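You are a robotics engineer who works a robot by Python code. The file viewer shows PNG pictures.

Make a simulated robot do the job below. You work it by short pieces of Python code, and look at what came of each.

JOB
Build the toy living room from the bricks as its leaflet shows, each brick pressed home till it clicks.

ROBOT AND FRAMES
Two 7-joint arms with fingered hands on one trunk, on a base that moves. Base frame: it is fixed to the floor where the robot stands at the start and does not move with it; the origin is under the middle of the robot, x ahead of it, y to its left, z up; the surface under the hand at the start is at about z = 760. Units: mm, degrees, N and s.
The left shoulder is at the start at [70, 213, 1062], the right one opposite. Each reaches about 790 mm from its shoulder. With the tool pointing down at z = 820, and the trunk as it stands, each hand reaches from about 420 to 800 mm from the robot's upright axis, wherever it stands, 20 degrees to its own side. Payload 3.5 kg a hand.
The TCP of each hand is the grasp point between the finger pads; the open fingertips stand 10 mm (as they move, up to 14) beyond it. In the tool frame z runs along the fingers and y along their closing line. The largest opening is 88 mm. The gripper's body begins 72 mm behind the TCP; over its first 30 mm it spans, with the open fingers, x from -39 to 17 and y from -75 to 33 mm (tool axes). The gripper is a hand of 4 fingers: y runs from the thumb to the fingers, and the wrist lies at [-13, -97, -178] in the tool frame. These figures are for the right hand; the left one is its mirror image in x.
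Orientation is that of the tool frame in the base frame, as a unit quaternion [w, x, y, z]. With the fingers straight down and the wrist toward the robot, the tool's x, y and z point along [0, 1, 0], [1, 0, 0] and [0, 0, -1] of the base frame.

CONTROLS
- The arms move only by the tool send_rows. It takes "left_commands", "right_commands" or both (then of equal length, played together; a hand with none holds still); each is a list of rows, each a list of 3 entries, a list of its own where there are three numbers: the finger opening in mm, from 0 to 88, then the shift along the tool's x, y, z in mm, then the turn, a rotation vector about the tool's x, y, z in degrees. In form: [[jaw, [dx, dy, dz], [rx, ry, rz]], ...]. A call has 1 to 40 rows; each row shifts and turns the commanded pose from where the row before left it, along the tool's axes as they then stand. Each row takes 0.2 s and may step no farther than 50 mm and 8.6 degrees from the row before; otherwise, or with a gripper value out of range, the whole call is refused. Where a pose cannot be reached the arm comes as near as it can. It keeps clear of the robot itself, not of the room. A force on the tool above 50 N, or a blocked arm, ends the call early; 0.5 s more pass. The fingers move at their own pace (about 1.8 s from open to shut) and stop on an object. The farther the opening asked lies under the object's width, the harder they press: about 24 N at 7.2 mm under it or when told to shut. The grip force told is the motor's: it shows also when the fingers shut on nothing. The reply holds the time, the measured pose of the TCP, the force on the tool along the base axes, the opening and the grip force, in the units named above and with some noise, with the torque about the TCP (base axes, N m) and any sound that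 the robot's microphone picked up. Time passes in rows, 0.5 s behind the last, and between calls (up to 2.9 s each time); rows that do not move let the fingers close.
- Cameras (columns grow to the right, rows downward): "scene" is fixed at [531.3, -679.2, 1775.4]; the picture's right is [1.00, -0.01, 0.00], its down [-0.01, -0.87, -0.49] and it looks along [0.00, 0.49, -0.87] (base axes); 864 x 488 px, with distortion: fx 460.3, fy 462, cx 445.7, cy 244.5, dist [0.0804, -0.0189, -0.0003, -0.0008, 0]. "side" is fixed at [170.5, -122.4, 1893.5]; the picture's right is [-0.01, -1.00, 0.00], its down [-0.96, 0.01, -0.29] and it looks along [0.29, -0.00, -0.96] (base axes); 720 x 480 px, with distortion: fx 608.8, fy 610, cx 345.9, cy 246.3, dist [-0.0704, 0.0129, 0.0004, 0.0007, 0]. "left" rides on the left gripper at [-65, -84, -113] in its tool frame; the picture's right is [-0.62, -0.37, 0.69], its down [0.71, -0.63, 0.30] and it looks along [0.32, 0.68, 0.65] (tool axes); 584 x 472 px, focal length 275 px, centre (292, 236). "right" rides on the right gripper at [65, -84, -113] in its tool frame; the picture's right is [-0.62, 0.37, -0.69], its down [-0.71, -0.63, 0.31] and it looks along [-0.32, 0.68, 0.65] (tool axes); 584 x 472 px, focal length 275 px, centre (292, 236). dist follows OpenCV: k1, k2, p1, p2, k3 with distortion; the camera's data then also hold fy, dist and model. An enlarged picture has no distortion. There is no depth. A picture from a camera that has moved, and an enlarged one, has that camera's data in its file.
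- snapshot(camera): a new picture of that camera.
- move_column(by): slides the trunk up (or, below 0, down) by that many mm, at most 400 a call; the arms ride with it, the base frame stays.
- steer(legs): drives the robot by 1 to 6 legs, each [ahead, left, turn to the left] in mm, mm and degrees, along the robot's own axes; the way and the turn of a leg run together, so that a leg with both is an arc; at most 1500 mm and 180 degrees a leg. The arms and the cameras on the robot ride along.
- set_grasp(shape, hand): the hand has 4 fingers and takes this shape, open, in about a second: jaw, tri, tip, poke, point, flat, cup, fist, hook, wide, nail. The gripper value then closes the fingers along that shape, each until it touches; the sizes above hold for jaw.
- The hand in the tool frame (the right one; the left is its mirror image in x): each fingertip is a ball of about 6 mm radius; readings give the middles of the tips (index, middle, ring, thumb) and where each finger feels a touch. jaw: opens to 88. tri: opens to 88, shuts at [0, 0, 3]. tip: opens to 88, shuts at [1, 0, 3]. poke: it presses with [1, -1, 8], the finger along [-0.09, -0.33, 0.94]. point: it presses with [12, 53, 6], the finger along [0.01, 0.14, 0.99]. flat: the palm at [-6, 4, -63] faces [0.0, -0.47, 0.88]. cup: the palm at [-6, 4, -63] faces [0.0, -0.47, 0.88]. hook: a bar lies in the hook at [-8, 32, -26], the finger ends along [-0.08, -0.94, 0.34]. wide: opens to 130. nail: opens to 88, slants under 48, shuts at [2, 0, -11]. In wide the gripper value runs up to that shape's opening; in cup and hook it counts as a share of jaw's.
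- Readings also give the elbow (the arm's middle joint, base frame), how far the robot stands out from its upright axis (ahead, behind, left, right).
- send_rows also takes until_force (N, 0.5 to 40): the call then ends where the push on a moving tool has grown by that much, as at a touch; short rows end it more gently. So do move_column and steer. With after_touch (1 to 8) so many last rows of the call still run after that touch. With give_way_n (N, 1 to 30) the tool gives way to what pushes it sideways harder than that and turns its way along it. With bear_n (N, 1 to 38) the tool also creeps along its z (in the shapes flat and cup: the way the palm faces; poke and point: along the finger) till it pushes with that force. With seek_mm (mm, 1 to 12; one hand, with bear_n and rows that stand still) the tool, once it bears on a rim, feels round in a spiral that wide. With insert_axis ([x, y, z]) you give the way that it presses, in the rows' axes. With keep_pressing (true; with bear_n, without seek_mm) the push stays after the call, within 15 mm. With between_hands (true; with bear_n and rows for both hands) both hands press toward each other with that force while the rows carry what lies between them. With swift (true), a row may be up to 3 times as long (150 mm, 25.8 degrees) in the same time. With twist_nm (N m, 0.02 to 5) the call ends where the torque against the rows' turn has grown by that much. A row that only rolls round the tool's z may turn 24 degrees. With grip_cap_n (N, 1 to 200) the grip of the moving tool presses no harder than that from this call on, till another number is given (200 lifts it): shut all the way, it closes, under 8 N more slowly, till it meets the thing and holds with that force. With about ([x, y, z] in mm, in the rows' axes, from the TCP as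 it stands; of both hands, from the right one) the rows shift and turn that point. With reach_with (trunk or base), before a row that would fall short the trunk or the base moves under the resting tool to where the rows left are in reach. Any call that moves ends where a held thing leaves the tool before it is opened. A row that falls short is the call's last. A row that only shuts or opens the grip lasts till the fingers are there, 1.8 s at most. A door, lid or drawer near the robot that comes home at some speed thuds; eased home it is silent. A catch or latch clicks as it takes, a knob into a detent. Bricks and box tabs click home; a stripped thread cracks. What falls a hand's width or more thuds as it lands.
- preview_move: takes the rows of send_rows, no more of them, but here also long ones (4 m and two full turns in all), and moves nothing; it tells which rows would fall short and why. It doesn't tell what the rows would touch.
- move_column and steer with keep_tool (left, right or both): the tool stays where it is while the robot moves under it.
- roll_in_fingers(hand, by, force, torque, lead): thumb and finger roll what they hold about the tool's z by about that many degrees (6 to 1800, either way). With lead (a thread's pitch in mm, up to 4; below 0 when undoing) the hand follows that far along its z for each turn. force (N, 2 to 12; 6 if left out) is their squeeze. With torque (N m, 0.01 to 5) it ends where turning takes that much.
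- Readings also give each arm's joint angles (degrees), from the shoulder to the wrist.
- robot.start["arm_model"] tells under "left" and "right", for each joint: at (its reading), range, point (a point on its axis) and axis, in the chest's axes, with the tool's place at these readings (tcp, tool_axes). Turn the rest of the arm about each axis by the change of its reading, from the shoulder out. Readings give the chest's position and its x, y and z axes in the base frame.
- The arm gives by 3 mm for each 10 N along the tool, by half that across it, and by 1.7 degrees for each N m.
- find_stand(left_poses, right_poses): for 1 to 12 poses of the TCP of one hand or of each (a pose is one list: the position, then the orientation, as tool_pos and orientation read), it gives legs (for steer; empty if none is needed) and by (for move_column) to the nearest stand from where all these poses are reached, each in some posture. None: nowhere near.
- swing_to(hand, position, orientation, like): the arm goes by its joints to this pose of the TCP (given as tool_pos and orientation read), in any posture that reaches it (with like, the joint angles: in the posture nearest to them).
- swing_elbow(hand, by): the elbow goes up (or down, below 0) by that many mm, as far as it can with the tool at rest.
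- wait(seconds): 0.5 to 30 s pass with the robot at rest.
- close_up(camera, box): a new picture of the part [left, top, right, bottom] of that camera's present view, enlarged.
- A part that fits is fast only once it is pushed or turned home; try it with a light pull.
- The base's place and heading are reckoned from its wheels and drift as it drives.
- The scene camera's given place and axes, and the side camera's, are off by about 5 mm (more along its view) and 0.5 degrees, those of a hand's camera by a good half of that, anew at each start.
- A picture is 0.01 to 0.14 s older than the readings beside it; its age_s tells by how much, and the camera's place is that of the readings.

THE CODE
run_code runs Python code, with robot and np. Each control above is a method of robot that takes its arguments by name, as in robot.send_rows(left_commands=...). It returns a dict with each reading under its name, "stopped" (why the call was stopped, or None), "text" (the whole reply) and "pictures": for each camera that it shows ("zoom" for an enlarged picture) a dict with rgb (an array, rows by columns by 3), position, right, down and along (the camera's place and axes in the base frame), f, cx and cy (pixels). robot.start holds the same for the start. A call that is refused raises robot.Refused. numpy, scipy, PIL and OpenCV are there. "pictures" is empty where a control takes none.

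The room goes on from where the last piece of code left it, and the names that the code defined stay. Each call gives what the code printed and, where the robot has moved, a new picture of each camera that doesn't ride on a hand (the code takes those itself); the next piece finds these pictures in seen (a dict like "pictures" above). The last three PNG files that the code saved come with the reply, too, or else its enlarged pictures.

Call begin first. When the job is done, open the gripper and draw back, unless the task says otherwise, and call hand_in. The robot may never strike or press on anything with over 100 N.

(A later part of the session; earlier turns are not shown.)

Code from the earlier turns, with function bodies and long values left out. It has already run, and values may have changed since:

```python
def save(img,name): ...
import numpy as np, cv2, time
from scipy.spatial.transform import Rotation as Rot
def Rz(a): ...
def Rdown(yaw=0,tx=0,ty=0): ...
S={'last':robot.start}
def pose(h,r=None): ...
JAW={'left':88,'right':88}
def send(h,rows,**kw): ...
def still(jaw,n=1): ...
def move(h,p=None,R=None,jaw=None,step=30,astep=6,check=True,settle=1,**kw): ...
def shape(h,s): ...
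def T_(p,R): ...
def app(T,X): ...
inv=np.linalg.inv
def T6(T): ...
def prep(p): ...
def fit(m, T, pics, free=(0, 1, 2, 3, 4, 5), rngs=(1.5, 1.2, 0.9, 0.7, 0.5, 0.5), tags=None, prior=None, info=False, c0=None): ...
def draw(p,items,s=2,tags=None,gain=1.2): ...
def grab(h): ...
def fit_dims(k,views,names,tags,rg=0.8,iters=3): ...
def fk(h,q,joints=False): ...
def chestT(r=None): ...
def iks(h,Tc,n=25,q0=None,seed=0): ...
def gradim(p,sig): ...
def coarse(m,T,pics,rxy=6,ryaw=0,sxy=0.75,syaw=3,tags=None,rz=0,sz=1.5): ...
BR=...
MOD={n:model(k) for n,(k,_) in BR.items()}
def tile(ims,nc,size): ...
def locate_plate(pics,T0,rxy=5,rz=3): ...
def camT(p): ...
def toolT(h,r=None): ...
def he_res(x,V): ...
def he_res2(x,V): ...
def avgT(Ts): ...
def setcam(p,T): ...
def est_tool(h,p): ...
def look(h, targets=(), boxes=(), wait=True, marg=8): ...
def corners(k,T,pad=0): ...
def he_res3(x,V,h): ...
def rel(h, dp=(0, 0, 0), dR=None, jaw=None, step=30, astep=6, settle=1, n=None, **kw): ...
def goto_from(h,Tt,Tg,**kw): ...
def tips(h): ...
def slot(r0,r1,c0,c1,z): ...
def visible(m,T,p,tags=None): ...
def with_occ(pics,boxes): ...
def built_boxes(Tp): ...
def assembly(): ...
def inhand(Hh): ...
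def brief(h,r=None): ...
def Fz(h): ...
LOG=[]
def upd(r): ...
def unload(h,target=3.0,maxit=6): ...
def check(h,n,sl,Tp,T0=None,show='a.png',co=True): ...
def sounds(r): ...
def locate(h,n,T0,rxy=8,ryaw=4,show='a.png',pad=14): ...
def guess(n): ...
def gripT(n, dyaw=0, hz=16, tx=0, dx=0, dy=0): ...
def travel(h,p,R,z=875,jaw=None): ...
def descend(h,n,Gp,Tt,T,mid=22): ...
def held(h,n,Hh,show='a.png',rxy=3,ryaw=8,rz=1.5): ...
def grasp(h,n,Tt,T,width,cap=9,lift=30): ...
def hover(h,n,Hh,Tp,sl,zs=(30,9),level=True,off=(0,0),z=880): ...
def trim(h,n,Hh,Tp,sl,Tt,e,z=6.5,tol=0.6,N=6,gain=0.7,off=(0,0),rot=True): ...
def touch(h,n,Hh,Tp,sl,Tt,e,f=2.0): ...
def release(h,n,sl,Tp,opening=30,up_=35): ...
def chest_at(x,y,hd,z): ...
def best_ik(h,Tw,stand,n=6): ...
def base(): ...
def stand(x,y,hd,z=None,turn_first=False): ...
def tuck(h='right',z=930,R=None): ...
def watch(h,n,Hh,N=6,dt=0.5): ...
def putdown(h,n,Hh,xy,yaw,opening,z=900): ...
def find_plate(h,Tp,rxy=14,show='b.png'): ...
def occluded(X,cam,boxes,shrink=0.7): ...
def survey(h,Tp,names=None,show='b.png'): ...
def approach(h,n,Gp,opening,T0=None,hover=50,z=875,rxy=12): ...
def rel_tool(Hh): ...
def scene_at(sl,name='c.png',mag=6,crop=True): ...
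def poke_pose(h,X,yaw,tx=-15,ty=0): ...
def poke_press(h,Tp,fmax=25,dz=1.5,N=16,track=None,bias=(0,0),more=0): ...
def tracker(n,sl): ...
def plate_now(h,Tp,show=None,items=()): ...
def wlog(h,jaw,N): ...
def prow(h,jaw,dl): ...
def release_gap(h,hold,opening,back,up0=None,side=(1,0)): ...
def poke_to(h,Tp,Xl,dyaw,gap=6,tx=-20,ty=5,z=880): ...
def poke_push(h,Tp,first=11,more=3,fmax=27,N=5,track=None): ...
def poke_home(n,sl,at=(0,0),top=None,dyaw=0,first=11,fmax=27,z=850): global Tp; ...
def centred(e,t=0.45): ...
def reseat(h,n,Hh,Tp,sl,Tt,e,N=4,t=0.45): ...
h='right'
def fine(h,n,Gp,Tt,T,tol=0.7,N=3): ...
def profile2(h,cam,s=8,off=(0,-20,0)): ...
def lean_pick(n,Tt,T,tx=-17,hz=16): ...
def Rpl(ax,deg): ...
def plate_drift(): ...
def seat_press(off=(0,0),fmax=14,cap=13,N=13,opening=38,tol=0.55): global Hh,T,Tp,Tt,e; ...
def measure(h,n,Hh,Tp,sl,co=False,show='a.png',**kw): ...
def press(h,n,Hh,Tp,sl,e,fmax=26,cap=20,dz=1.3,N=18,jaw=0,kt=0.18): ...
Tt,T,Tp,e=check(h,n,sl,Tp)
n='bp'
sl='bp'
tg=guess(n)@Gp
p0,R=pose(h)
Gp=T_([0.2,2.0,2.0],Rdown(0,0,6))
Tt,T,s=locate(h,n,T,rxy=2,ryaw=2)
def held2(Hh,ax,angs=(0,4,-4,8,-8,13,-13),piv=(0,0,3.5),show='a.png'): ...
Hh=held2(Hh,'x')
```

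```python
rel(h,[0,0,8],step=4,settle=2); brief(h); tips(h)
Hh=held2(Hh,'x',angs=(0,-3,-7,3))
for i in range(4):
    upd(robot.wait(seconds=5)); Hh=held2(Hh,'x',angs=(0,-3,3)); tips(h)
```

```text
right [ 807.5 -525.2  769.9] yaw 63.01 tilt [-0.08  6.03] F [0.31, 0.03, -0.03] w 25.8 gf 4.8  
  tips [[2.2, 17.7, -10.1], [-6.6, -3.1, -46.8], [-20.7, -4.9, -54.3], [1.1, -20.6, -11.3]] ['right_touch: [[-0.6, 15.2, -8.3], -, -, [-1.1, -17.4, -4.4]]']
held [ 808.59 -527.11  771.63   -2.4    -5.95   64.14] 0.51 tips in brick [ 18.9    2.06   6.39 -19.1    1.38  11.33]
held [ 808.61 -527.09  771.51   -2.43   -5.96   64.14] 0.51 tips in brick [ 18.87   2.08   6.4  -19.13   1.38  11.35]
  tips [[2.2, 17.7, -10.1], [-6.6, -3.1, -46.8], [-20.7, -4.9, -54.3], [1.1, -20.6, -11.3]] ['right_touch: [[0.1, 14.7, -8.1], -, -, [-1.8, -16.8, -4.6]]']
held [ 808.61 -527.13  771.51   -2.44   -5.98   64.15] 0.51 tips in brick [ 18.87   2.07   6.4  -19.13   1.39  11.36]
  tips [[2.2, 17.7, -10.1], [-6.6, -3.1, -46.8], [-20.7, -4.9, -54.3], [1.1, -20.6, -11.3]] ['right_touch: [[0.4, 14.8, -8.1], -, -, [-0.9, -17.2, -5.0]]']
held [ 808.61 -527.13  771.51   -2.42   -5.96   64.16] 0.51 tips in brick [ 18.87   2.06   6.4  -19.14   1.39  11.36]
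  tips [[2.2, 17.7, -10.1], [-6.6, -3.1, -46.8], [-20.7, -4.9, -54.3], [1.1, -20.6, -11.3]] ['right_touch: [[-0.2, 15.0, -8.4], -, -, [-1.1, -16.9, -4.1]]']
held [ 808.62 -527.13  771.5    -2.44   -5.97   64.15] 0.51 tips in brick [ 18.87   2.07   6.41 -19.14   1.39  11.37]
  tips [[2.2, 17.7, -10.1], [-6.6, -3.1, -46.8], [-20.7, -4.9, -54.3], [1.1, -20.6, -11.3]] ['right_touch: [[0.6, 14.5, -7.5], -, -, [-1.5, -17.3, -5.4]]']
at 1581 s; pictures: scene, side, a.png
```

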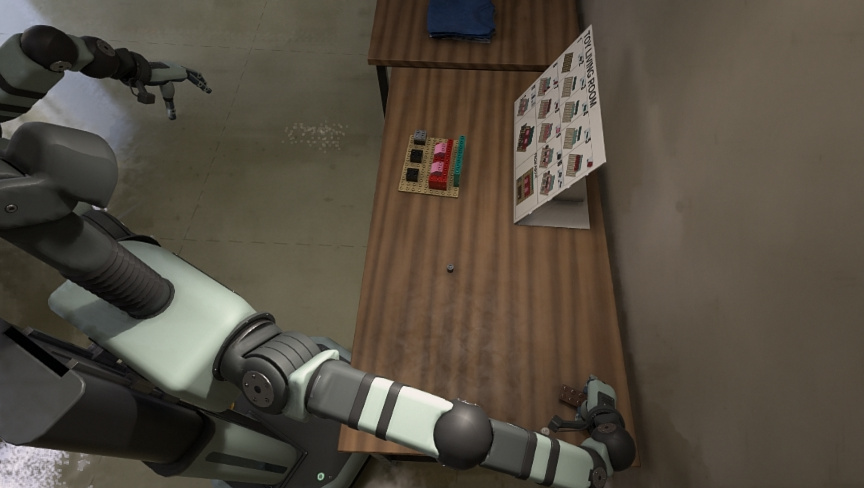

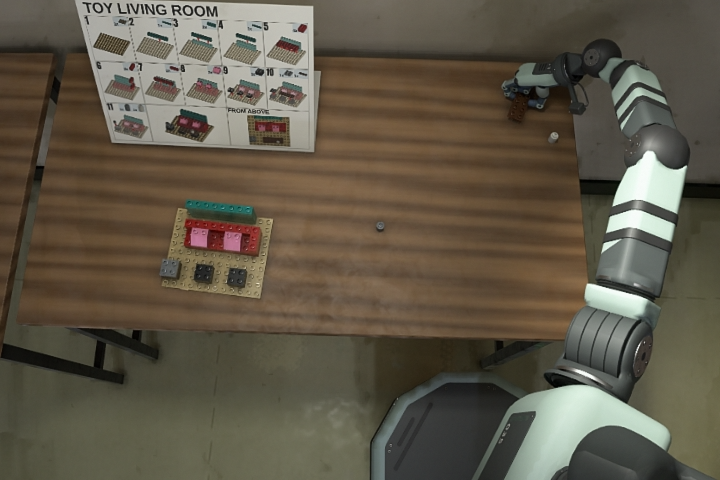

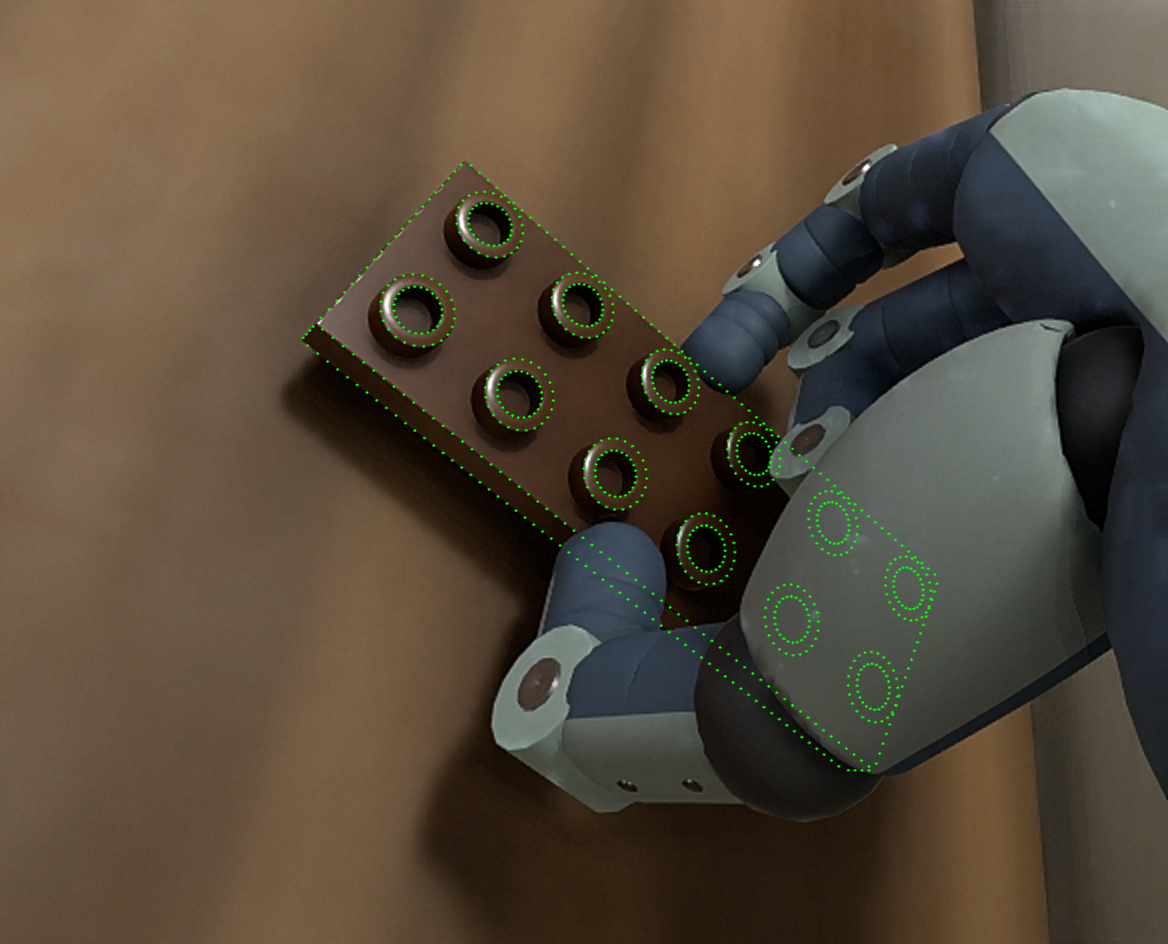

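```python
p0,R=pose(h); move(h,[p0[0],p0[1],815],step=8); move(h,[660,-370,830],step=20); brief(h)
bx,by,bh=base(); p=Rz(bh)@np.array([500,-170,0])+[bx,by,840]
move(h,p,Rdown(bh-8,6,8),step=20,astep=4); brief(h); tips(h)
stand(bx-20,by+150,bh); stand(bx-20,by+150,0); brief(h); tips(h)
r=upd(robot.move_column(by=float(1140-S['last']['chest position'][2]),keep_tool='right')); brief(h)
stand(-35,228,0); brief(h); tips(h)
Hh=held2(Hh,'x',angs=(0,-3,3))
Tp=find_plate(h,Tp,rxy=16); print(S['last']['right_joint angles'])
```

```text
right [ 661.8 -370.1  827. ] yaw 63.01 tilt [-0.08  6.03] F [0.6, 0.5, -0.8] w 25.7 gf 4.4  
right [ 461.7 -131.8  838.8] yaw 48.65 tilt [5.68 7.91] F [-0.2, 0.4, 0.5] w 25.6 gf 4.7  
  tips [[2.2, 17.7, -10.1], [-6.6, -3.1, -46.8], [-20.7, -4.9, -54.3], [1.1, -20.6, -11.3]] ['right_touch: [[0.0, 15.2, -8.3], -, -, [-1.2, -17.1, -4.8]]']
base [  25.2 -304.2   56.2] None
base [  28.7 -301.3   -2.1] None
right [ 516.8 -488.7  840. ] yaw -9.62 tilt [5.8 7.9] F [-0.4, 0.0, 0.8] w 25.3 gf 5.0  
  tips [[2.2, 17.7, -10.1], [-6.6, -3.1, -46.8], [-20.7, -4.9, -54.3], [1.1, -20.6, -11.3]] ['right_touch: [[-0.2, 15.5, -7.4], -, -, [-0.9, -17.4, -6.1]]']
right [ 516.7 -489.1  840. ] yaw -9.53 tilt [5.79 7.9 ] F [0.9, -0.5, -0.1] w 25.3 gf 5.2  
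base [-36.4 225.1  -0.3] None
right [458.5  53.9 839.8] yaw -7.41 tilt [5.87 7.75] F [0.0, 0.7, -0.1] w 25.3 gf 5.2  
  tips [[2.2, 17.7, -10.1], [-6.6, -3.1, -46.8], [-20.7, -4.9, -54.3], [1.1, -20.6, -11.3]] ['right_touch: [[-0.1, 15.5, -8.5], -, -, [-0.6, -16.7, -4.6]]']
held [458.41  51.72 841.67  -3.89  -0.13  -6.39] 0.51 tips in brick [ 19.     1.92   6.2  -19.01   1.04  11.13]
plate [517.5   84.24 759.16   0.11  -0.02 -11.01] moved [ 1.59 -7.03 -0.36] 0.41 0.47
[129.6, -10.2, -5.3, 116.5, -9.6, 19.2, 17.4]
at 1603 s; pictures: scene, side, a.png, b.png
```

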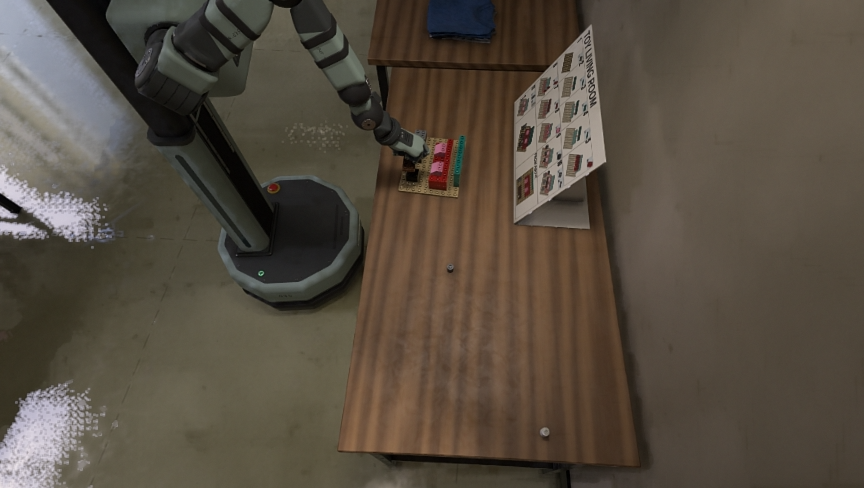

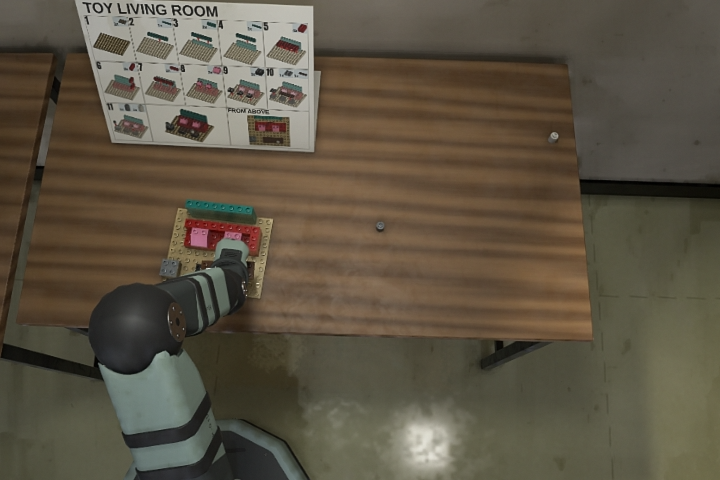

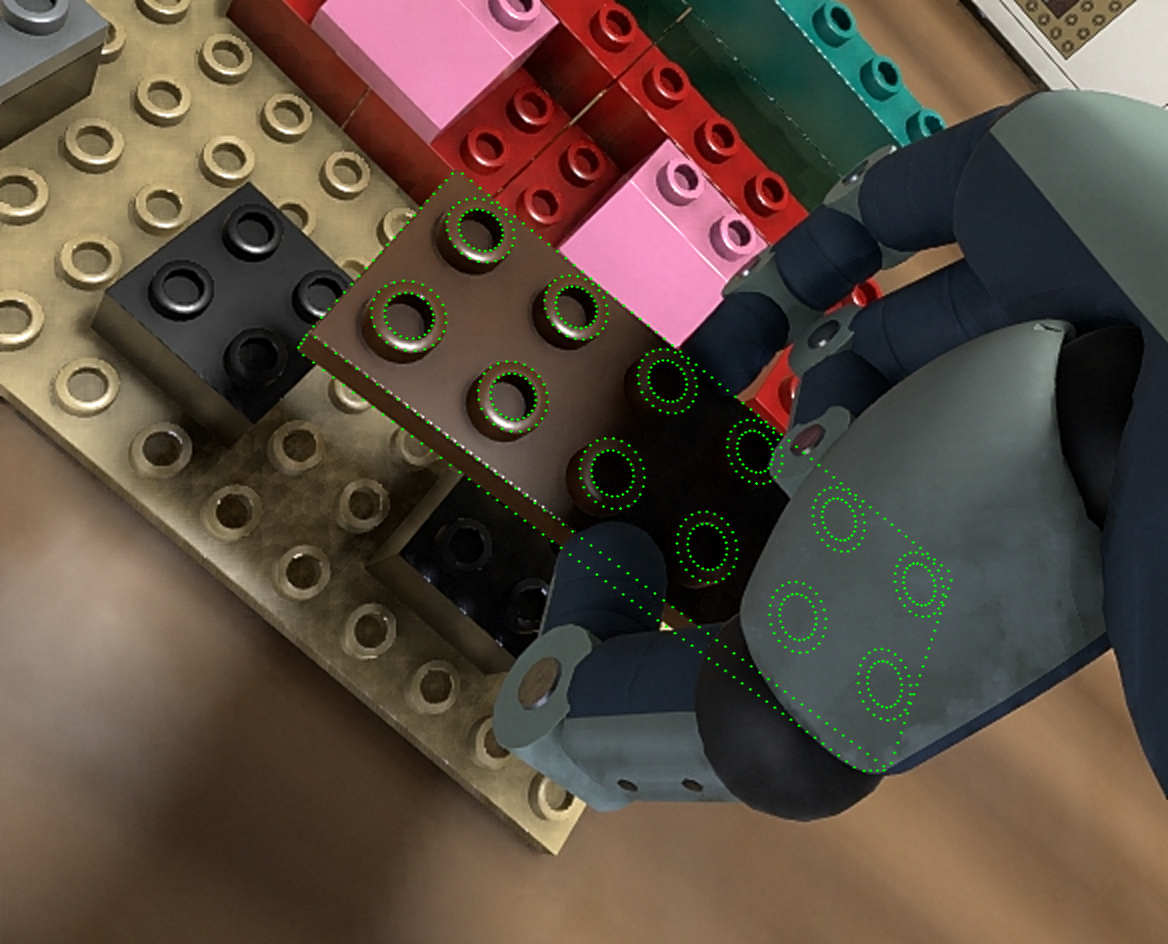

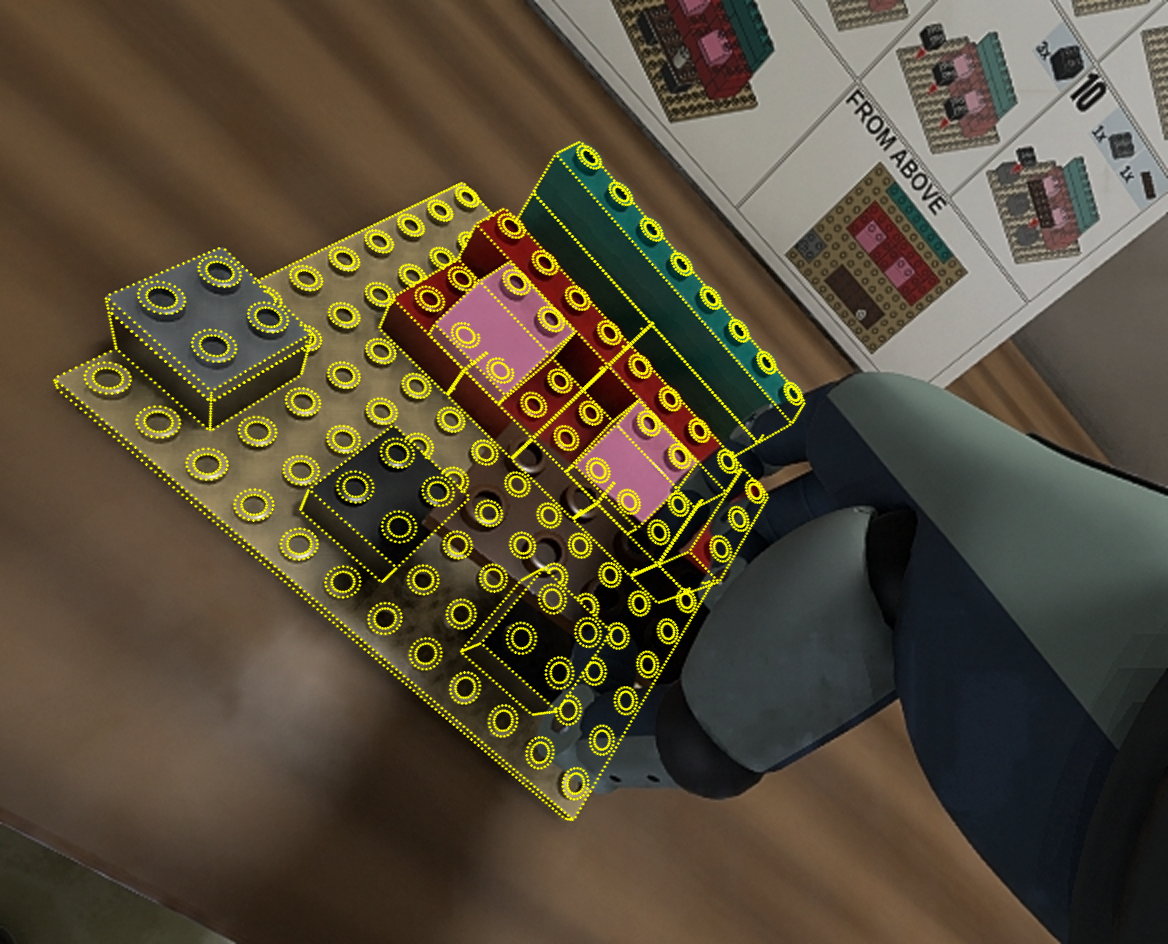

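```python
Tt,Hh,Tp,e=hover(h,n,Hh,Tp,sl,zs=(26,10),z=835); tips(h)
def level(tol=0.6):
    global Tt,Hh,Tp,e
    for i in range(3):
        if np.abs(e[3:6]).max()<tol: break
        rel(h,[0,0,0],Rpl(0,-e[3]*0.8)@Rpl(1,-e[4]*0.8)@Rz(-e[5]*0.8),settle=2)
        Tt,T,Tp,e=measure(h,n,Hh,Tp,sl,co=True); Hh=inv(Tt)@T
level()
Tt,Hh,Tp,e=trim(h,n,Hh,Tp,sl,Tt,e,z=6.8,off=(0.1,0.0),tol=0.55,gain=0.6,N=6); brief(h); tips(h)
```

```text
brick in slot [-2.   -0.93 25.66  0.11 -0.09  0.13] scores 0.51 0.56 plate [517.91  83.62 758.47 -11.07]
right [468.5  79.1 794.9] yaw -11.88 tilt [ 5.89 11.87] F [0.3, -0.3, 0.1] w 25.3 gf 5.0  
brick in slot [ 0.26 -0.77 10.59 -0.    0.02  0.1 ] scores 0.50 0.55 plate [517.76  83.01 760.56 -11.18]
  tips [[2.2, 17.7, -10.1], [-6.6, -3.1, -46.8], [-20.7, -4.9, -54.3], [1.1, -20.6, -11.3]] ['right_touch: [[0.5, 15.6, -8.0], -, -, [-0.5, -16.7, -4.8]]']
brick in slot [-0.19  0.14  8.02  0.05  0.02  0.14] scores 0.50 0.55 plate [517.27  83.86 759.07 -11.16]
brick in slot [0.67 0.12 7.45 0.02 0.04 0.14] scores 0.48 0.55 plate [516.37  84.05 759.21 -11.16]
brick in slot [ 0.52 -0.    6.87  0.    0.03  0.12] scores 0.49 0.55 plate [518.06  83.88 759.12 -11.17]
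right [469.1  79.4 789.5] yaw -11.96 tilt [ 5.92 12.04] F [0.02, 0.14, -0.15] w 25.3 gf 5.3  
  tips [[2.2, 17.7, -10.1], [-6.6, -3.1, -46.8], [-20.7, -4.9, -54.3], [1.1, -20.6, -11.3]] ['right_touch: [[-0.2, 14.9, -7.4], -, -, [-0.5, -16.8, -4.5]]']
at 1610 s; pictures: scene, side, a.png
```

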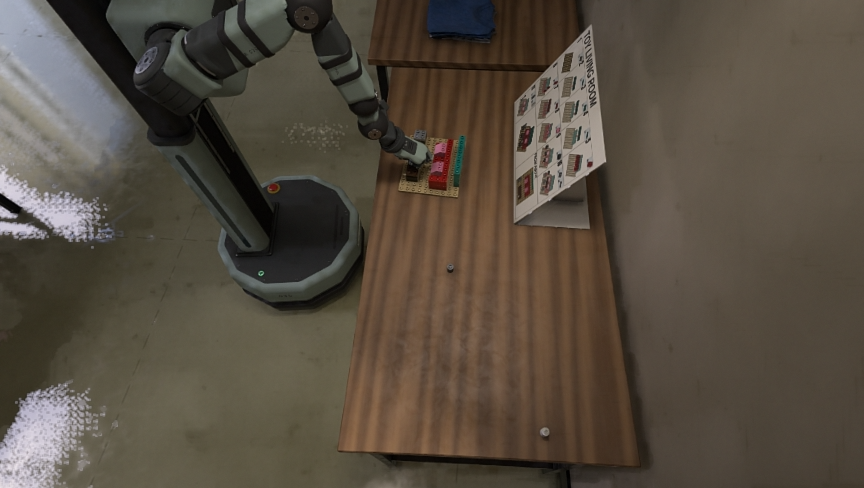

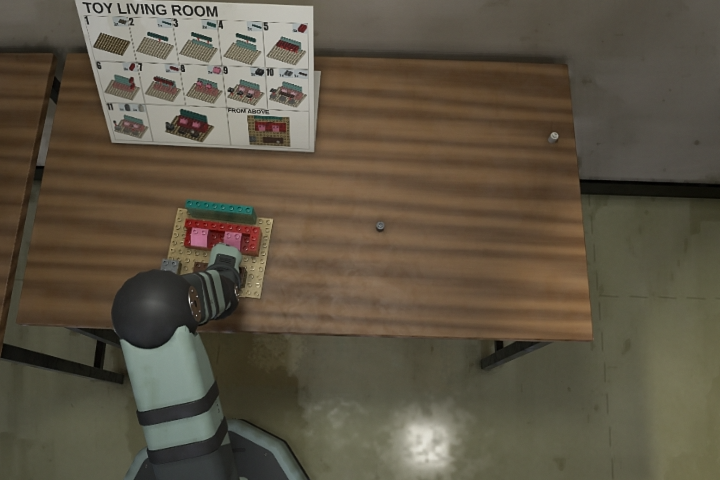

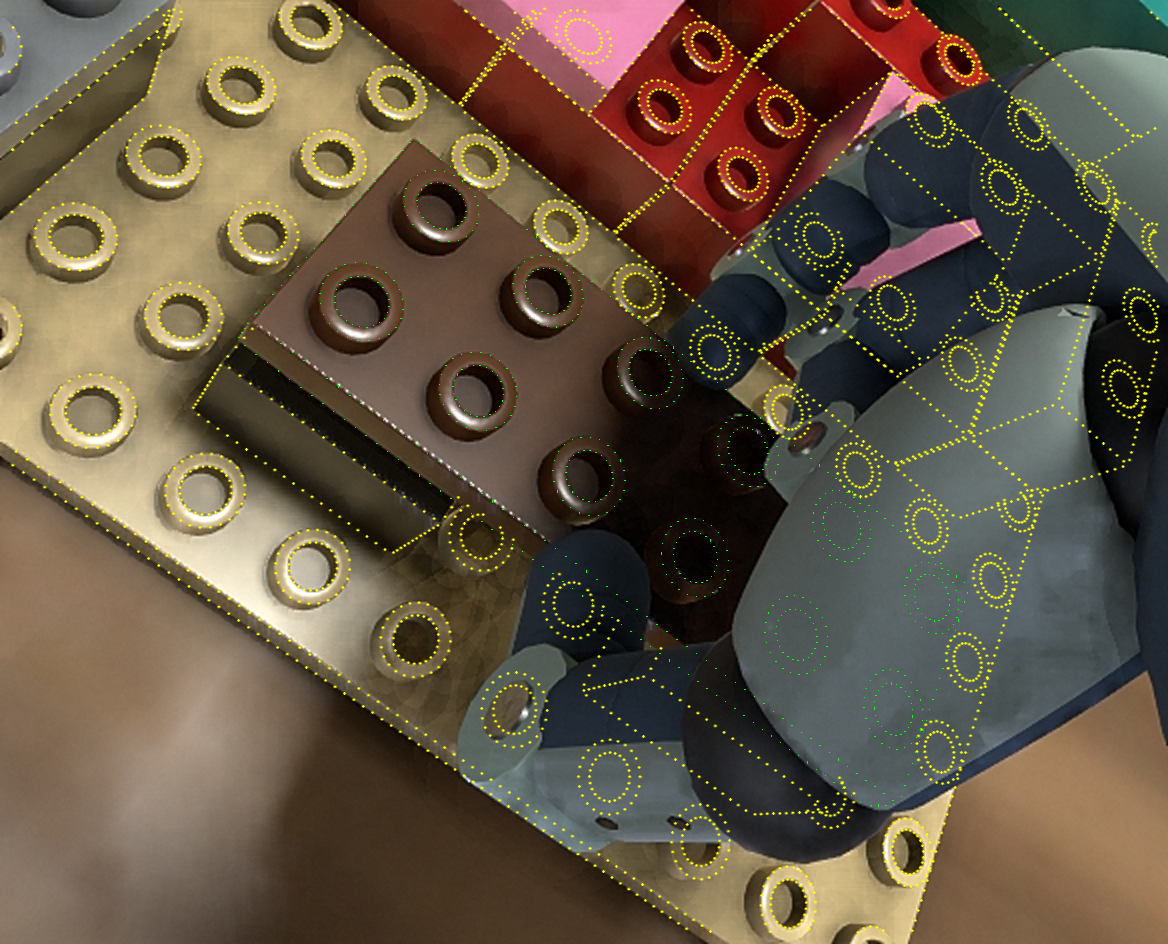

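```python
Tt,Hh,Tp,e=touch(h,n,Hh,Tp,sl,Tt,e); tips(h)
Tt,Hh,Tp,e=reseat(h,n,Hh,Tp,sl,Tt,e,t=0.5); tips(h); print(centred(e,0.5))
if centred(e,0.5):
    for i in range(3):
        rel(h,[0,0,-1.0],step=0.5,settle=2); brief(h)
        Tt,T,Tp,e=measure(h,n,Hh,Tp,sl,co=True); Hh=inv(Tt)@T
        if Fz(h)[2]>3: break
tips(h); scene_at(sl)
```

```text
right [468.8  79.5 787.6] yaw -11.96 tilt [ 5.92 12.04] F [-0.6, 0.3, 0.0] w 25.3 gf 5.0 STOP: stopped in row 8 (right hand): the force on the tool changed by as much as was asked; the  
brick in slot [ 0.93 -0.47  4.5  -0.2   0.08  0.24] scores 0.48 0.55 plate [517.81  83.82 758.8  -11.14]
  tips [[2.2, 17.7, -10.1], [-6.6, -3.1, -46.8], [-20.7, -4.9, -54.3], [1.1, -20.6, -11.3]] ['right_touch: [[-0.1, 14.5, -7.7], -, -, [-1.4, -17.2, -4.5]]']
right [468.7  81.1 786.6] yaw -11.97 tilt [ 5.9  11.88] F [0.3, 0.1, -0.2] w 25.3 gf 4.6 STOP: stopped in row 9 (right hand): the force on the tool changed by as much as was asked; the  
brick in slot [-0.18  0.05  3.73 -0.32 -0.26 -0.24] scores 0.48 0.55 plate [517.92  84.43 759.01 -11.15]
  tips [[2.2, 17.7, -10.1], [-6.6, -3.1, -46.8], [-20.7, -4.9, -54.3], [1.1, -20.6, -11.3]] ['right_touch: [[-0.5, 15.0, -8.1], -, -, [-0.6, -17.9, -4.7]]']
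True
right [468.7  81.1 786.5] yaw -11.80 tilt [ 5.9  12.05] F [0.05, 0.07, 1.31] w 25.4 gf 5.0  
brick in slot [-0.13  0.05  3.7  -0.27 -0.31 -0.2 ] scores 0.49 0.55 plate [517.92  84.46 759.01 -11.15]
right [468.7  81.1 786.3] yaw -11.82 tilt [ 5.81 11.98] F [-0.3, 0.41, 4.02] w 25.7 gf 5.3  
brick in slot [-0.1   0.04  3.67 -0.2  -1.19 -0.14] scores 0.48 0.55 plate [517.06  84.13 759.02 -11.19]
  tips [[2.2, 17.7, -10.1], [-6.6, -3.1, -46.8], [-20.7, -4.9, -54.3], [1.5, -20.5, -11.4]] ['right_touch: [[2.3, 15.1, -9.3], -, -, [-0.5, -15.7, -5.7]]']
at 1619 s; pictures: scene, side, a.png, c.png
```

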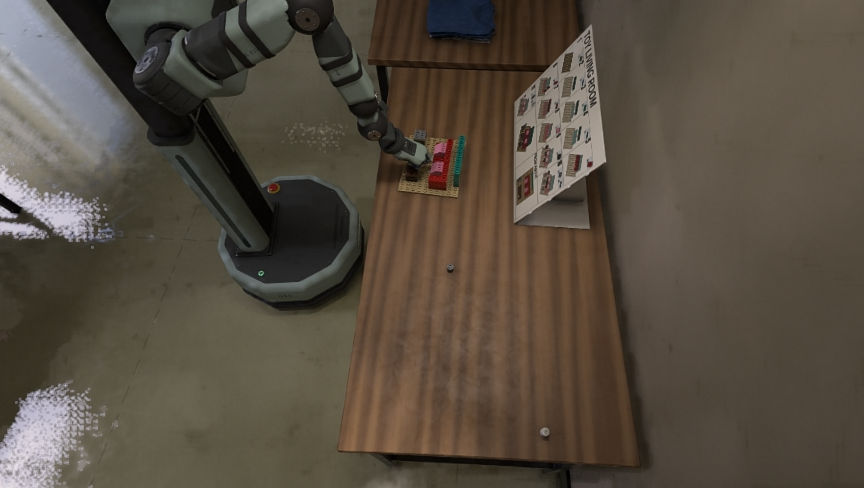

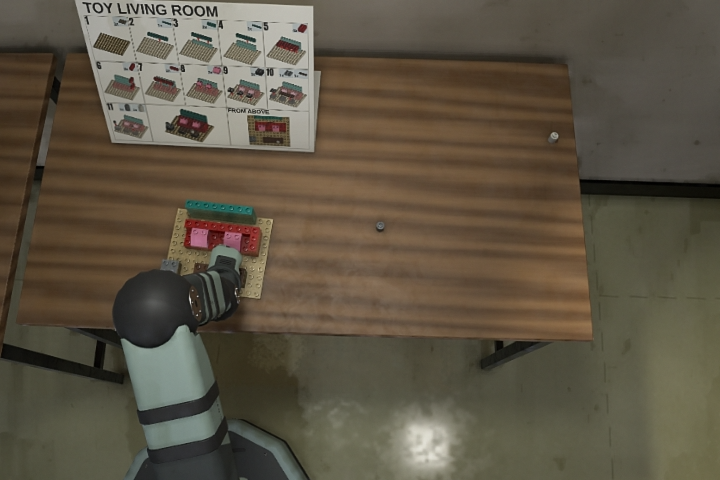

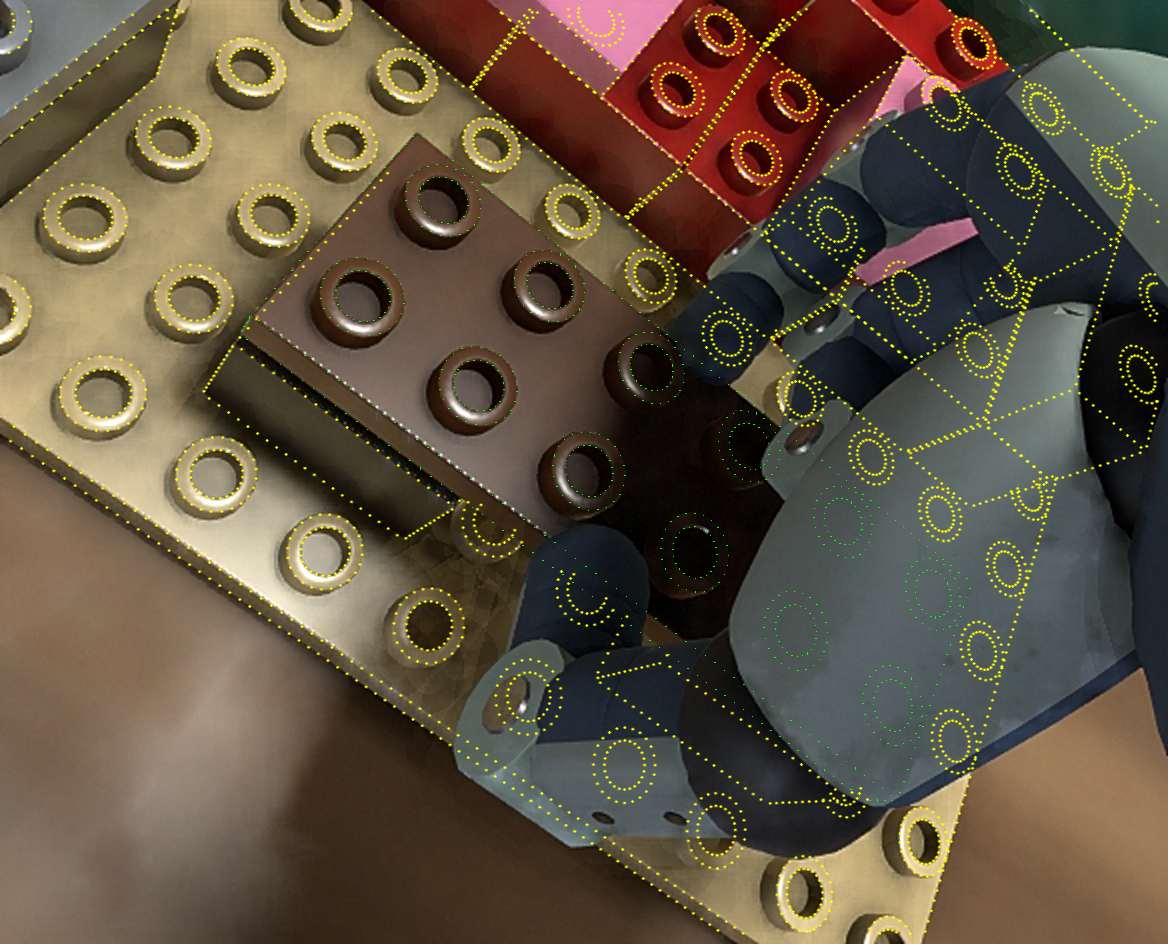

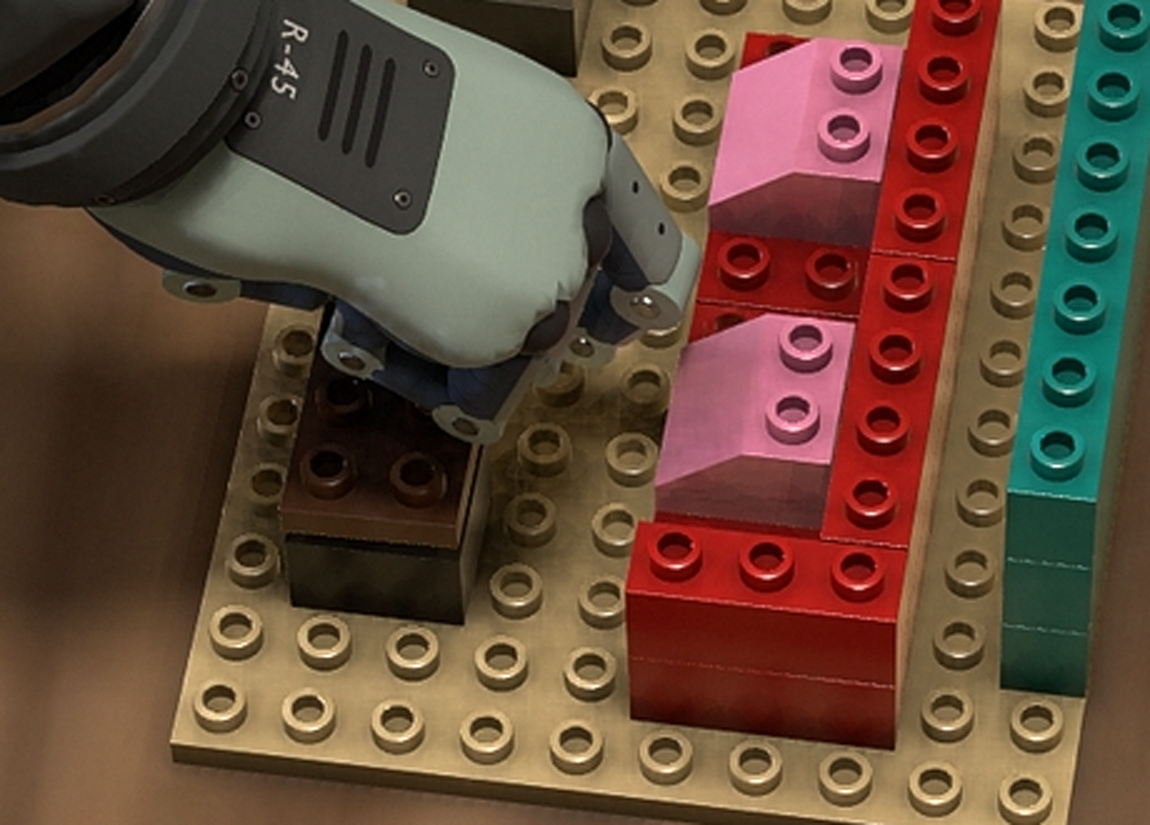

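```python
release_gap(h,JAW[h],38,0,side=(0.3,0))
Tt,T,Tp,e=check(h,n,sl,Tp); print(LOG[-2:]); scene_at(sl)
```

```text
right [467.1  80.  786.9] yaw -11.96 tilt [ 5.92 12.04] F [-0.27, -0.03, 0.03] w 38.6 gf 0.0  
  tips [[1.2, 25.3, -10.4], [-6.7, -3.0, -39.6], [-21.4, -6.2, -47.3], [1.7, -26.1, -11.8]] []
right [462.9  80.3 833.5] yaw -11.82 tilt [ 5.81 11.98] F [0.0, 0.7, -0.4] w 38.6 gf 0.0  
  tips [[1.2, 25.3, -10.4], [-6.7, -3.0, -39.6], [-21.0, -6.5, -46.1], [1.7, -26.1, -11.8]] []
brick in slot [-0.07  0.05  3.61 -0.06 -1.36 -0.12] scores 0.61 0.55 plate [516.39  83.38 759.31 -11.16]
[(1368.0, ['heard: click']), (1519.2, ['heard: click'])]
at 1624 s; pictures: scene, side, a.png, c.png
```

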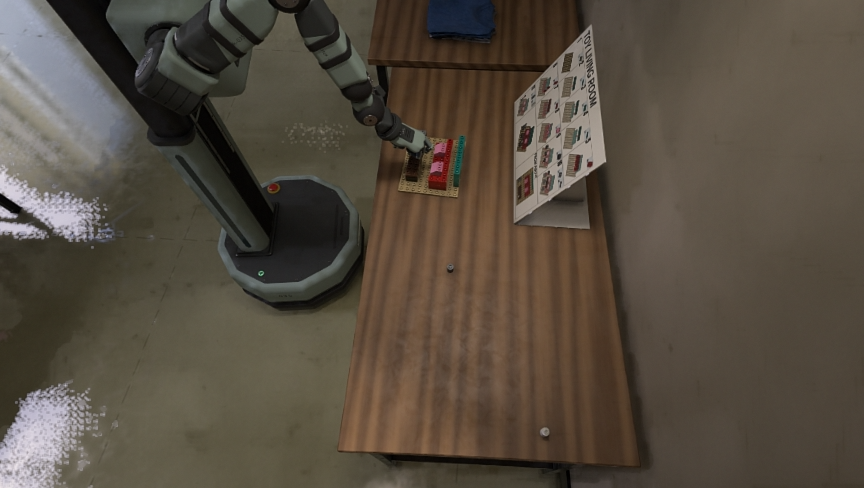

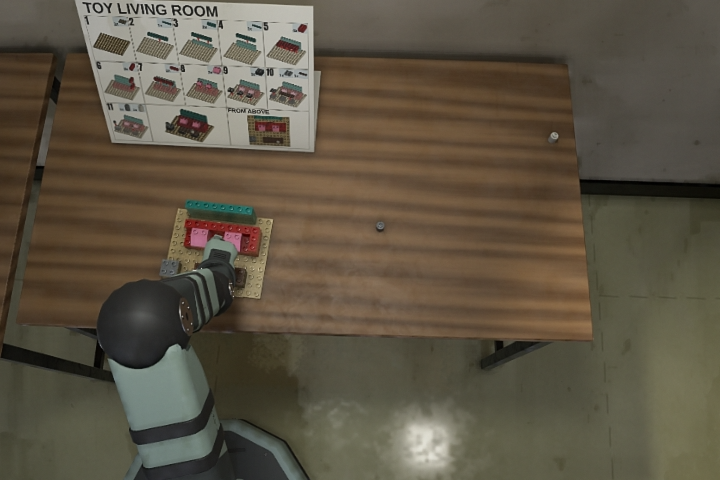

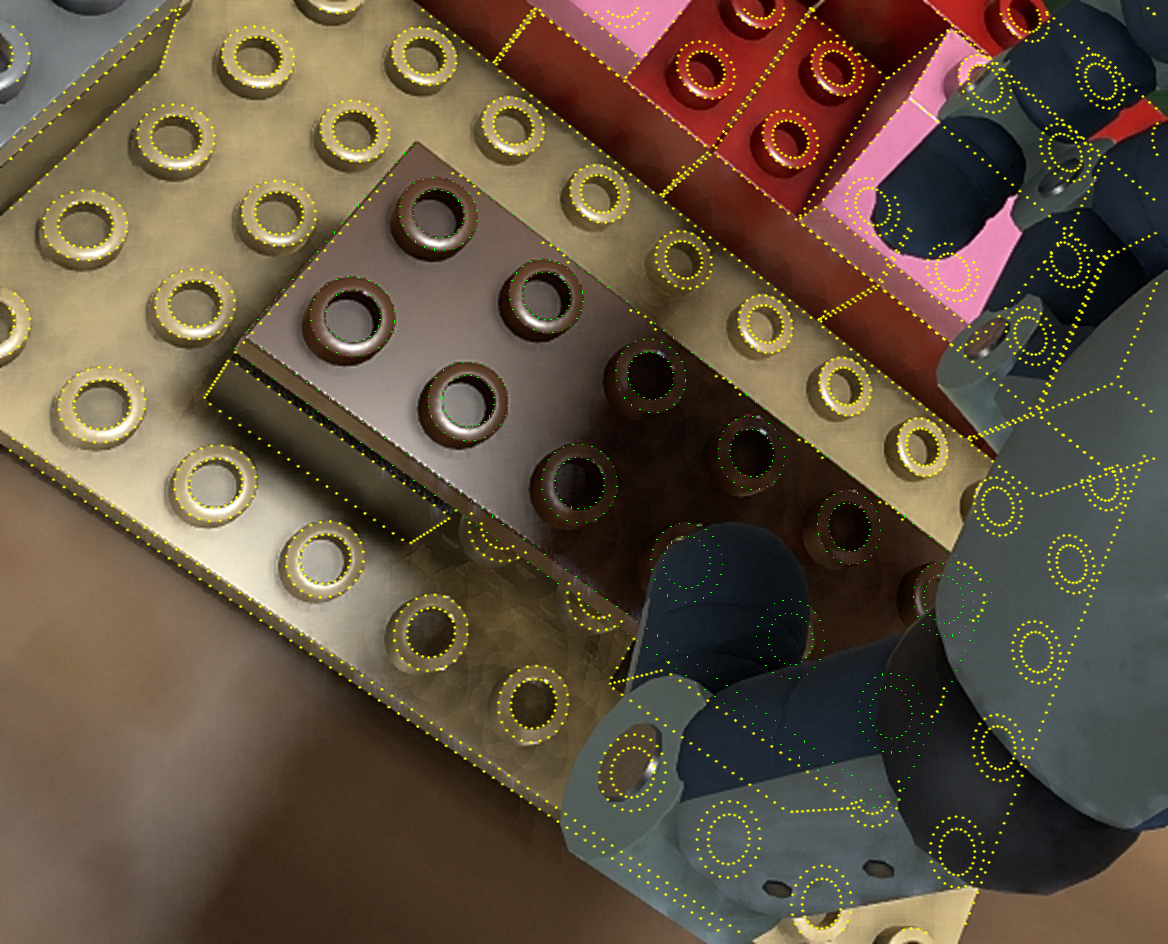

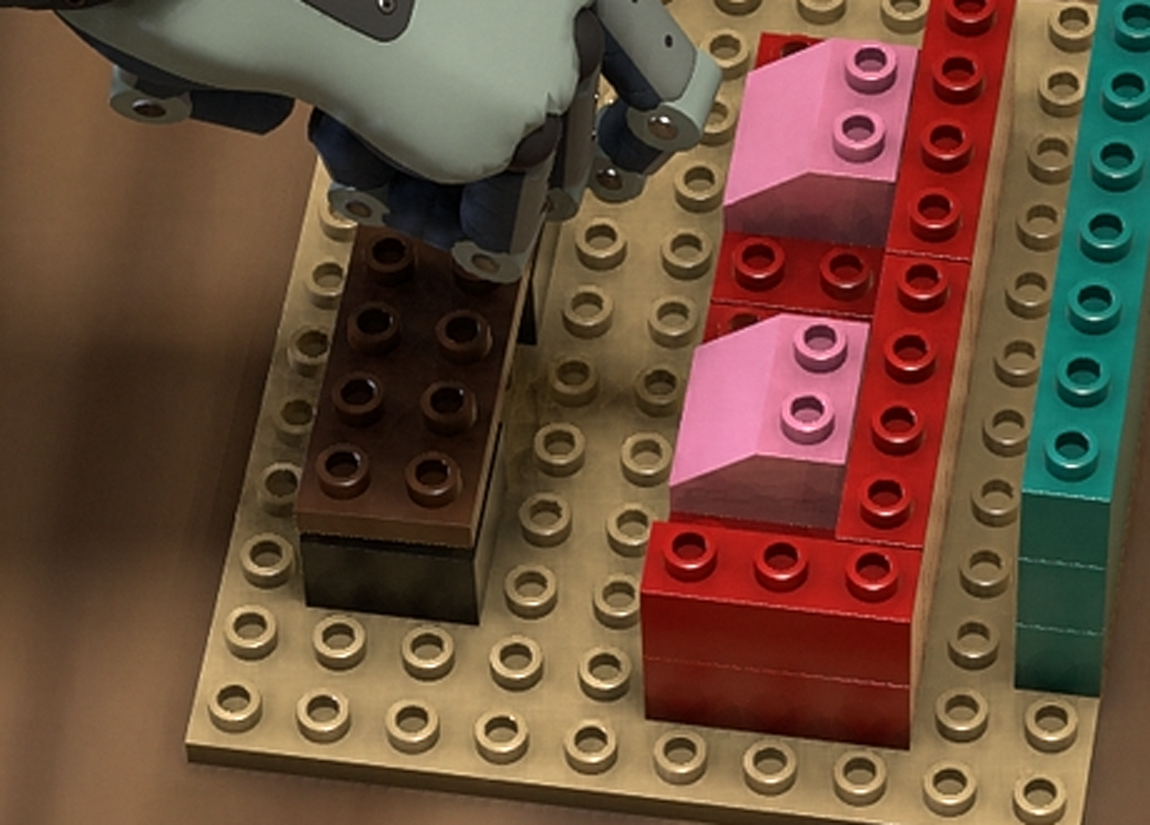

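```python
ok=poke_home(n,sl,at=(0.3,0),top=6.4+3.2+1.5,dyaw=45,first=12,fmax=28,z=850); print(ok); scene_at(sl)
```

```text
plate [517.62  85.08 758.99 -11.1 ] 0.73 index tip in plate [-48.62 -15.83  57.05]
plate [517.25  85.13 759.56 -11.06] 0.74 index tip in plate [-45.95 -17.09  44.62]
plate [516.3   83.67 759.18 -11.09] 0.74 index tip in plate [-46.34 -15.52  44.59]
plate [516.77  84.78 759.17 -11.07] 0.75 index tip in plate [-47.35 -15.88  45.07]
right [468.2  74.5 802.6] yaw 34.01 tilt [-19.91   5.24] F [-0.3, -1.0, 1.4] w 0.0 gf 0.0 STOP: stopped in row 7 (right hand): the force on the tool changed by as much as was asked; the  
  tips [[2.0, 0.3, 2.5], [-8.5, -2.6, -39.5], [-20.7, -6.4, -47.2], [5.2, -1.8, -32.9]] ['right_touch: [[0.8, -0.4, 7.5], -, -, -]']
right [469.2  76.4 800.1] yaw 34.01 tilt [-20.64   5.36] F [-1.73, -2.65, 18.59] w 0.0 gf 0.0  
  tips [[2.2, -0.6, 2.3], [-8.5, -2.6, -39.5], [-20.7, -6.4, -47.2], [5.3, -2.4, -34.1]] ['right_touch: [[3.8, 2.9, 7.1], -, -, -]']
right [468.4  74.7 800.7] yaw 33.83 tilt [-20.74   5.45] F [-3.84, -3.09, 23.59] w 0.0 gf 0.1  
  tips [[2.3, -0.3, 2.1], [-8.5, -2.6, -39.5], [-20.7, -6.4, -47.2], [5.3, -2.4, -34.1]] ['right_touch: [[3.9, 2.6, 8.1], -, -, -]']
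right [467.   74.9 798.7] yaw 33.67 tilt [-21.04   5.38] F [-6.8, -4.87, 28.22] w 0.0 gf 0.2  
  tips [[1.8, 1.9, 2.9], [-8.5, -2.6, -39.5], [-20.7, -6.4, -47.2], [4.8, -2.3, -34.1]] ['right_touch: [[3.2, 5.6, 8.1], -, -, -]']
right [469.   76.8 834.4] yaw 33.97 tilt [-19.65   4.98] F [-0.3, -0.5, 0.4] w 0.0 gf 0.1  
  weak plate fit 0.39, wide search
plate [523.12  86.95 759.98 -12.07] 0.76 index tip in plate [-51.8  -18.75  73.09]
       bp [0.97 0.36 1.85 0.28 2.3  0.65] 0.57
[]
False
at 1644 s; pictures: scene, side, a.png, c.png
```

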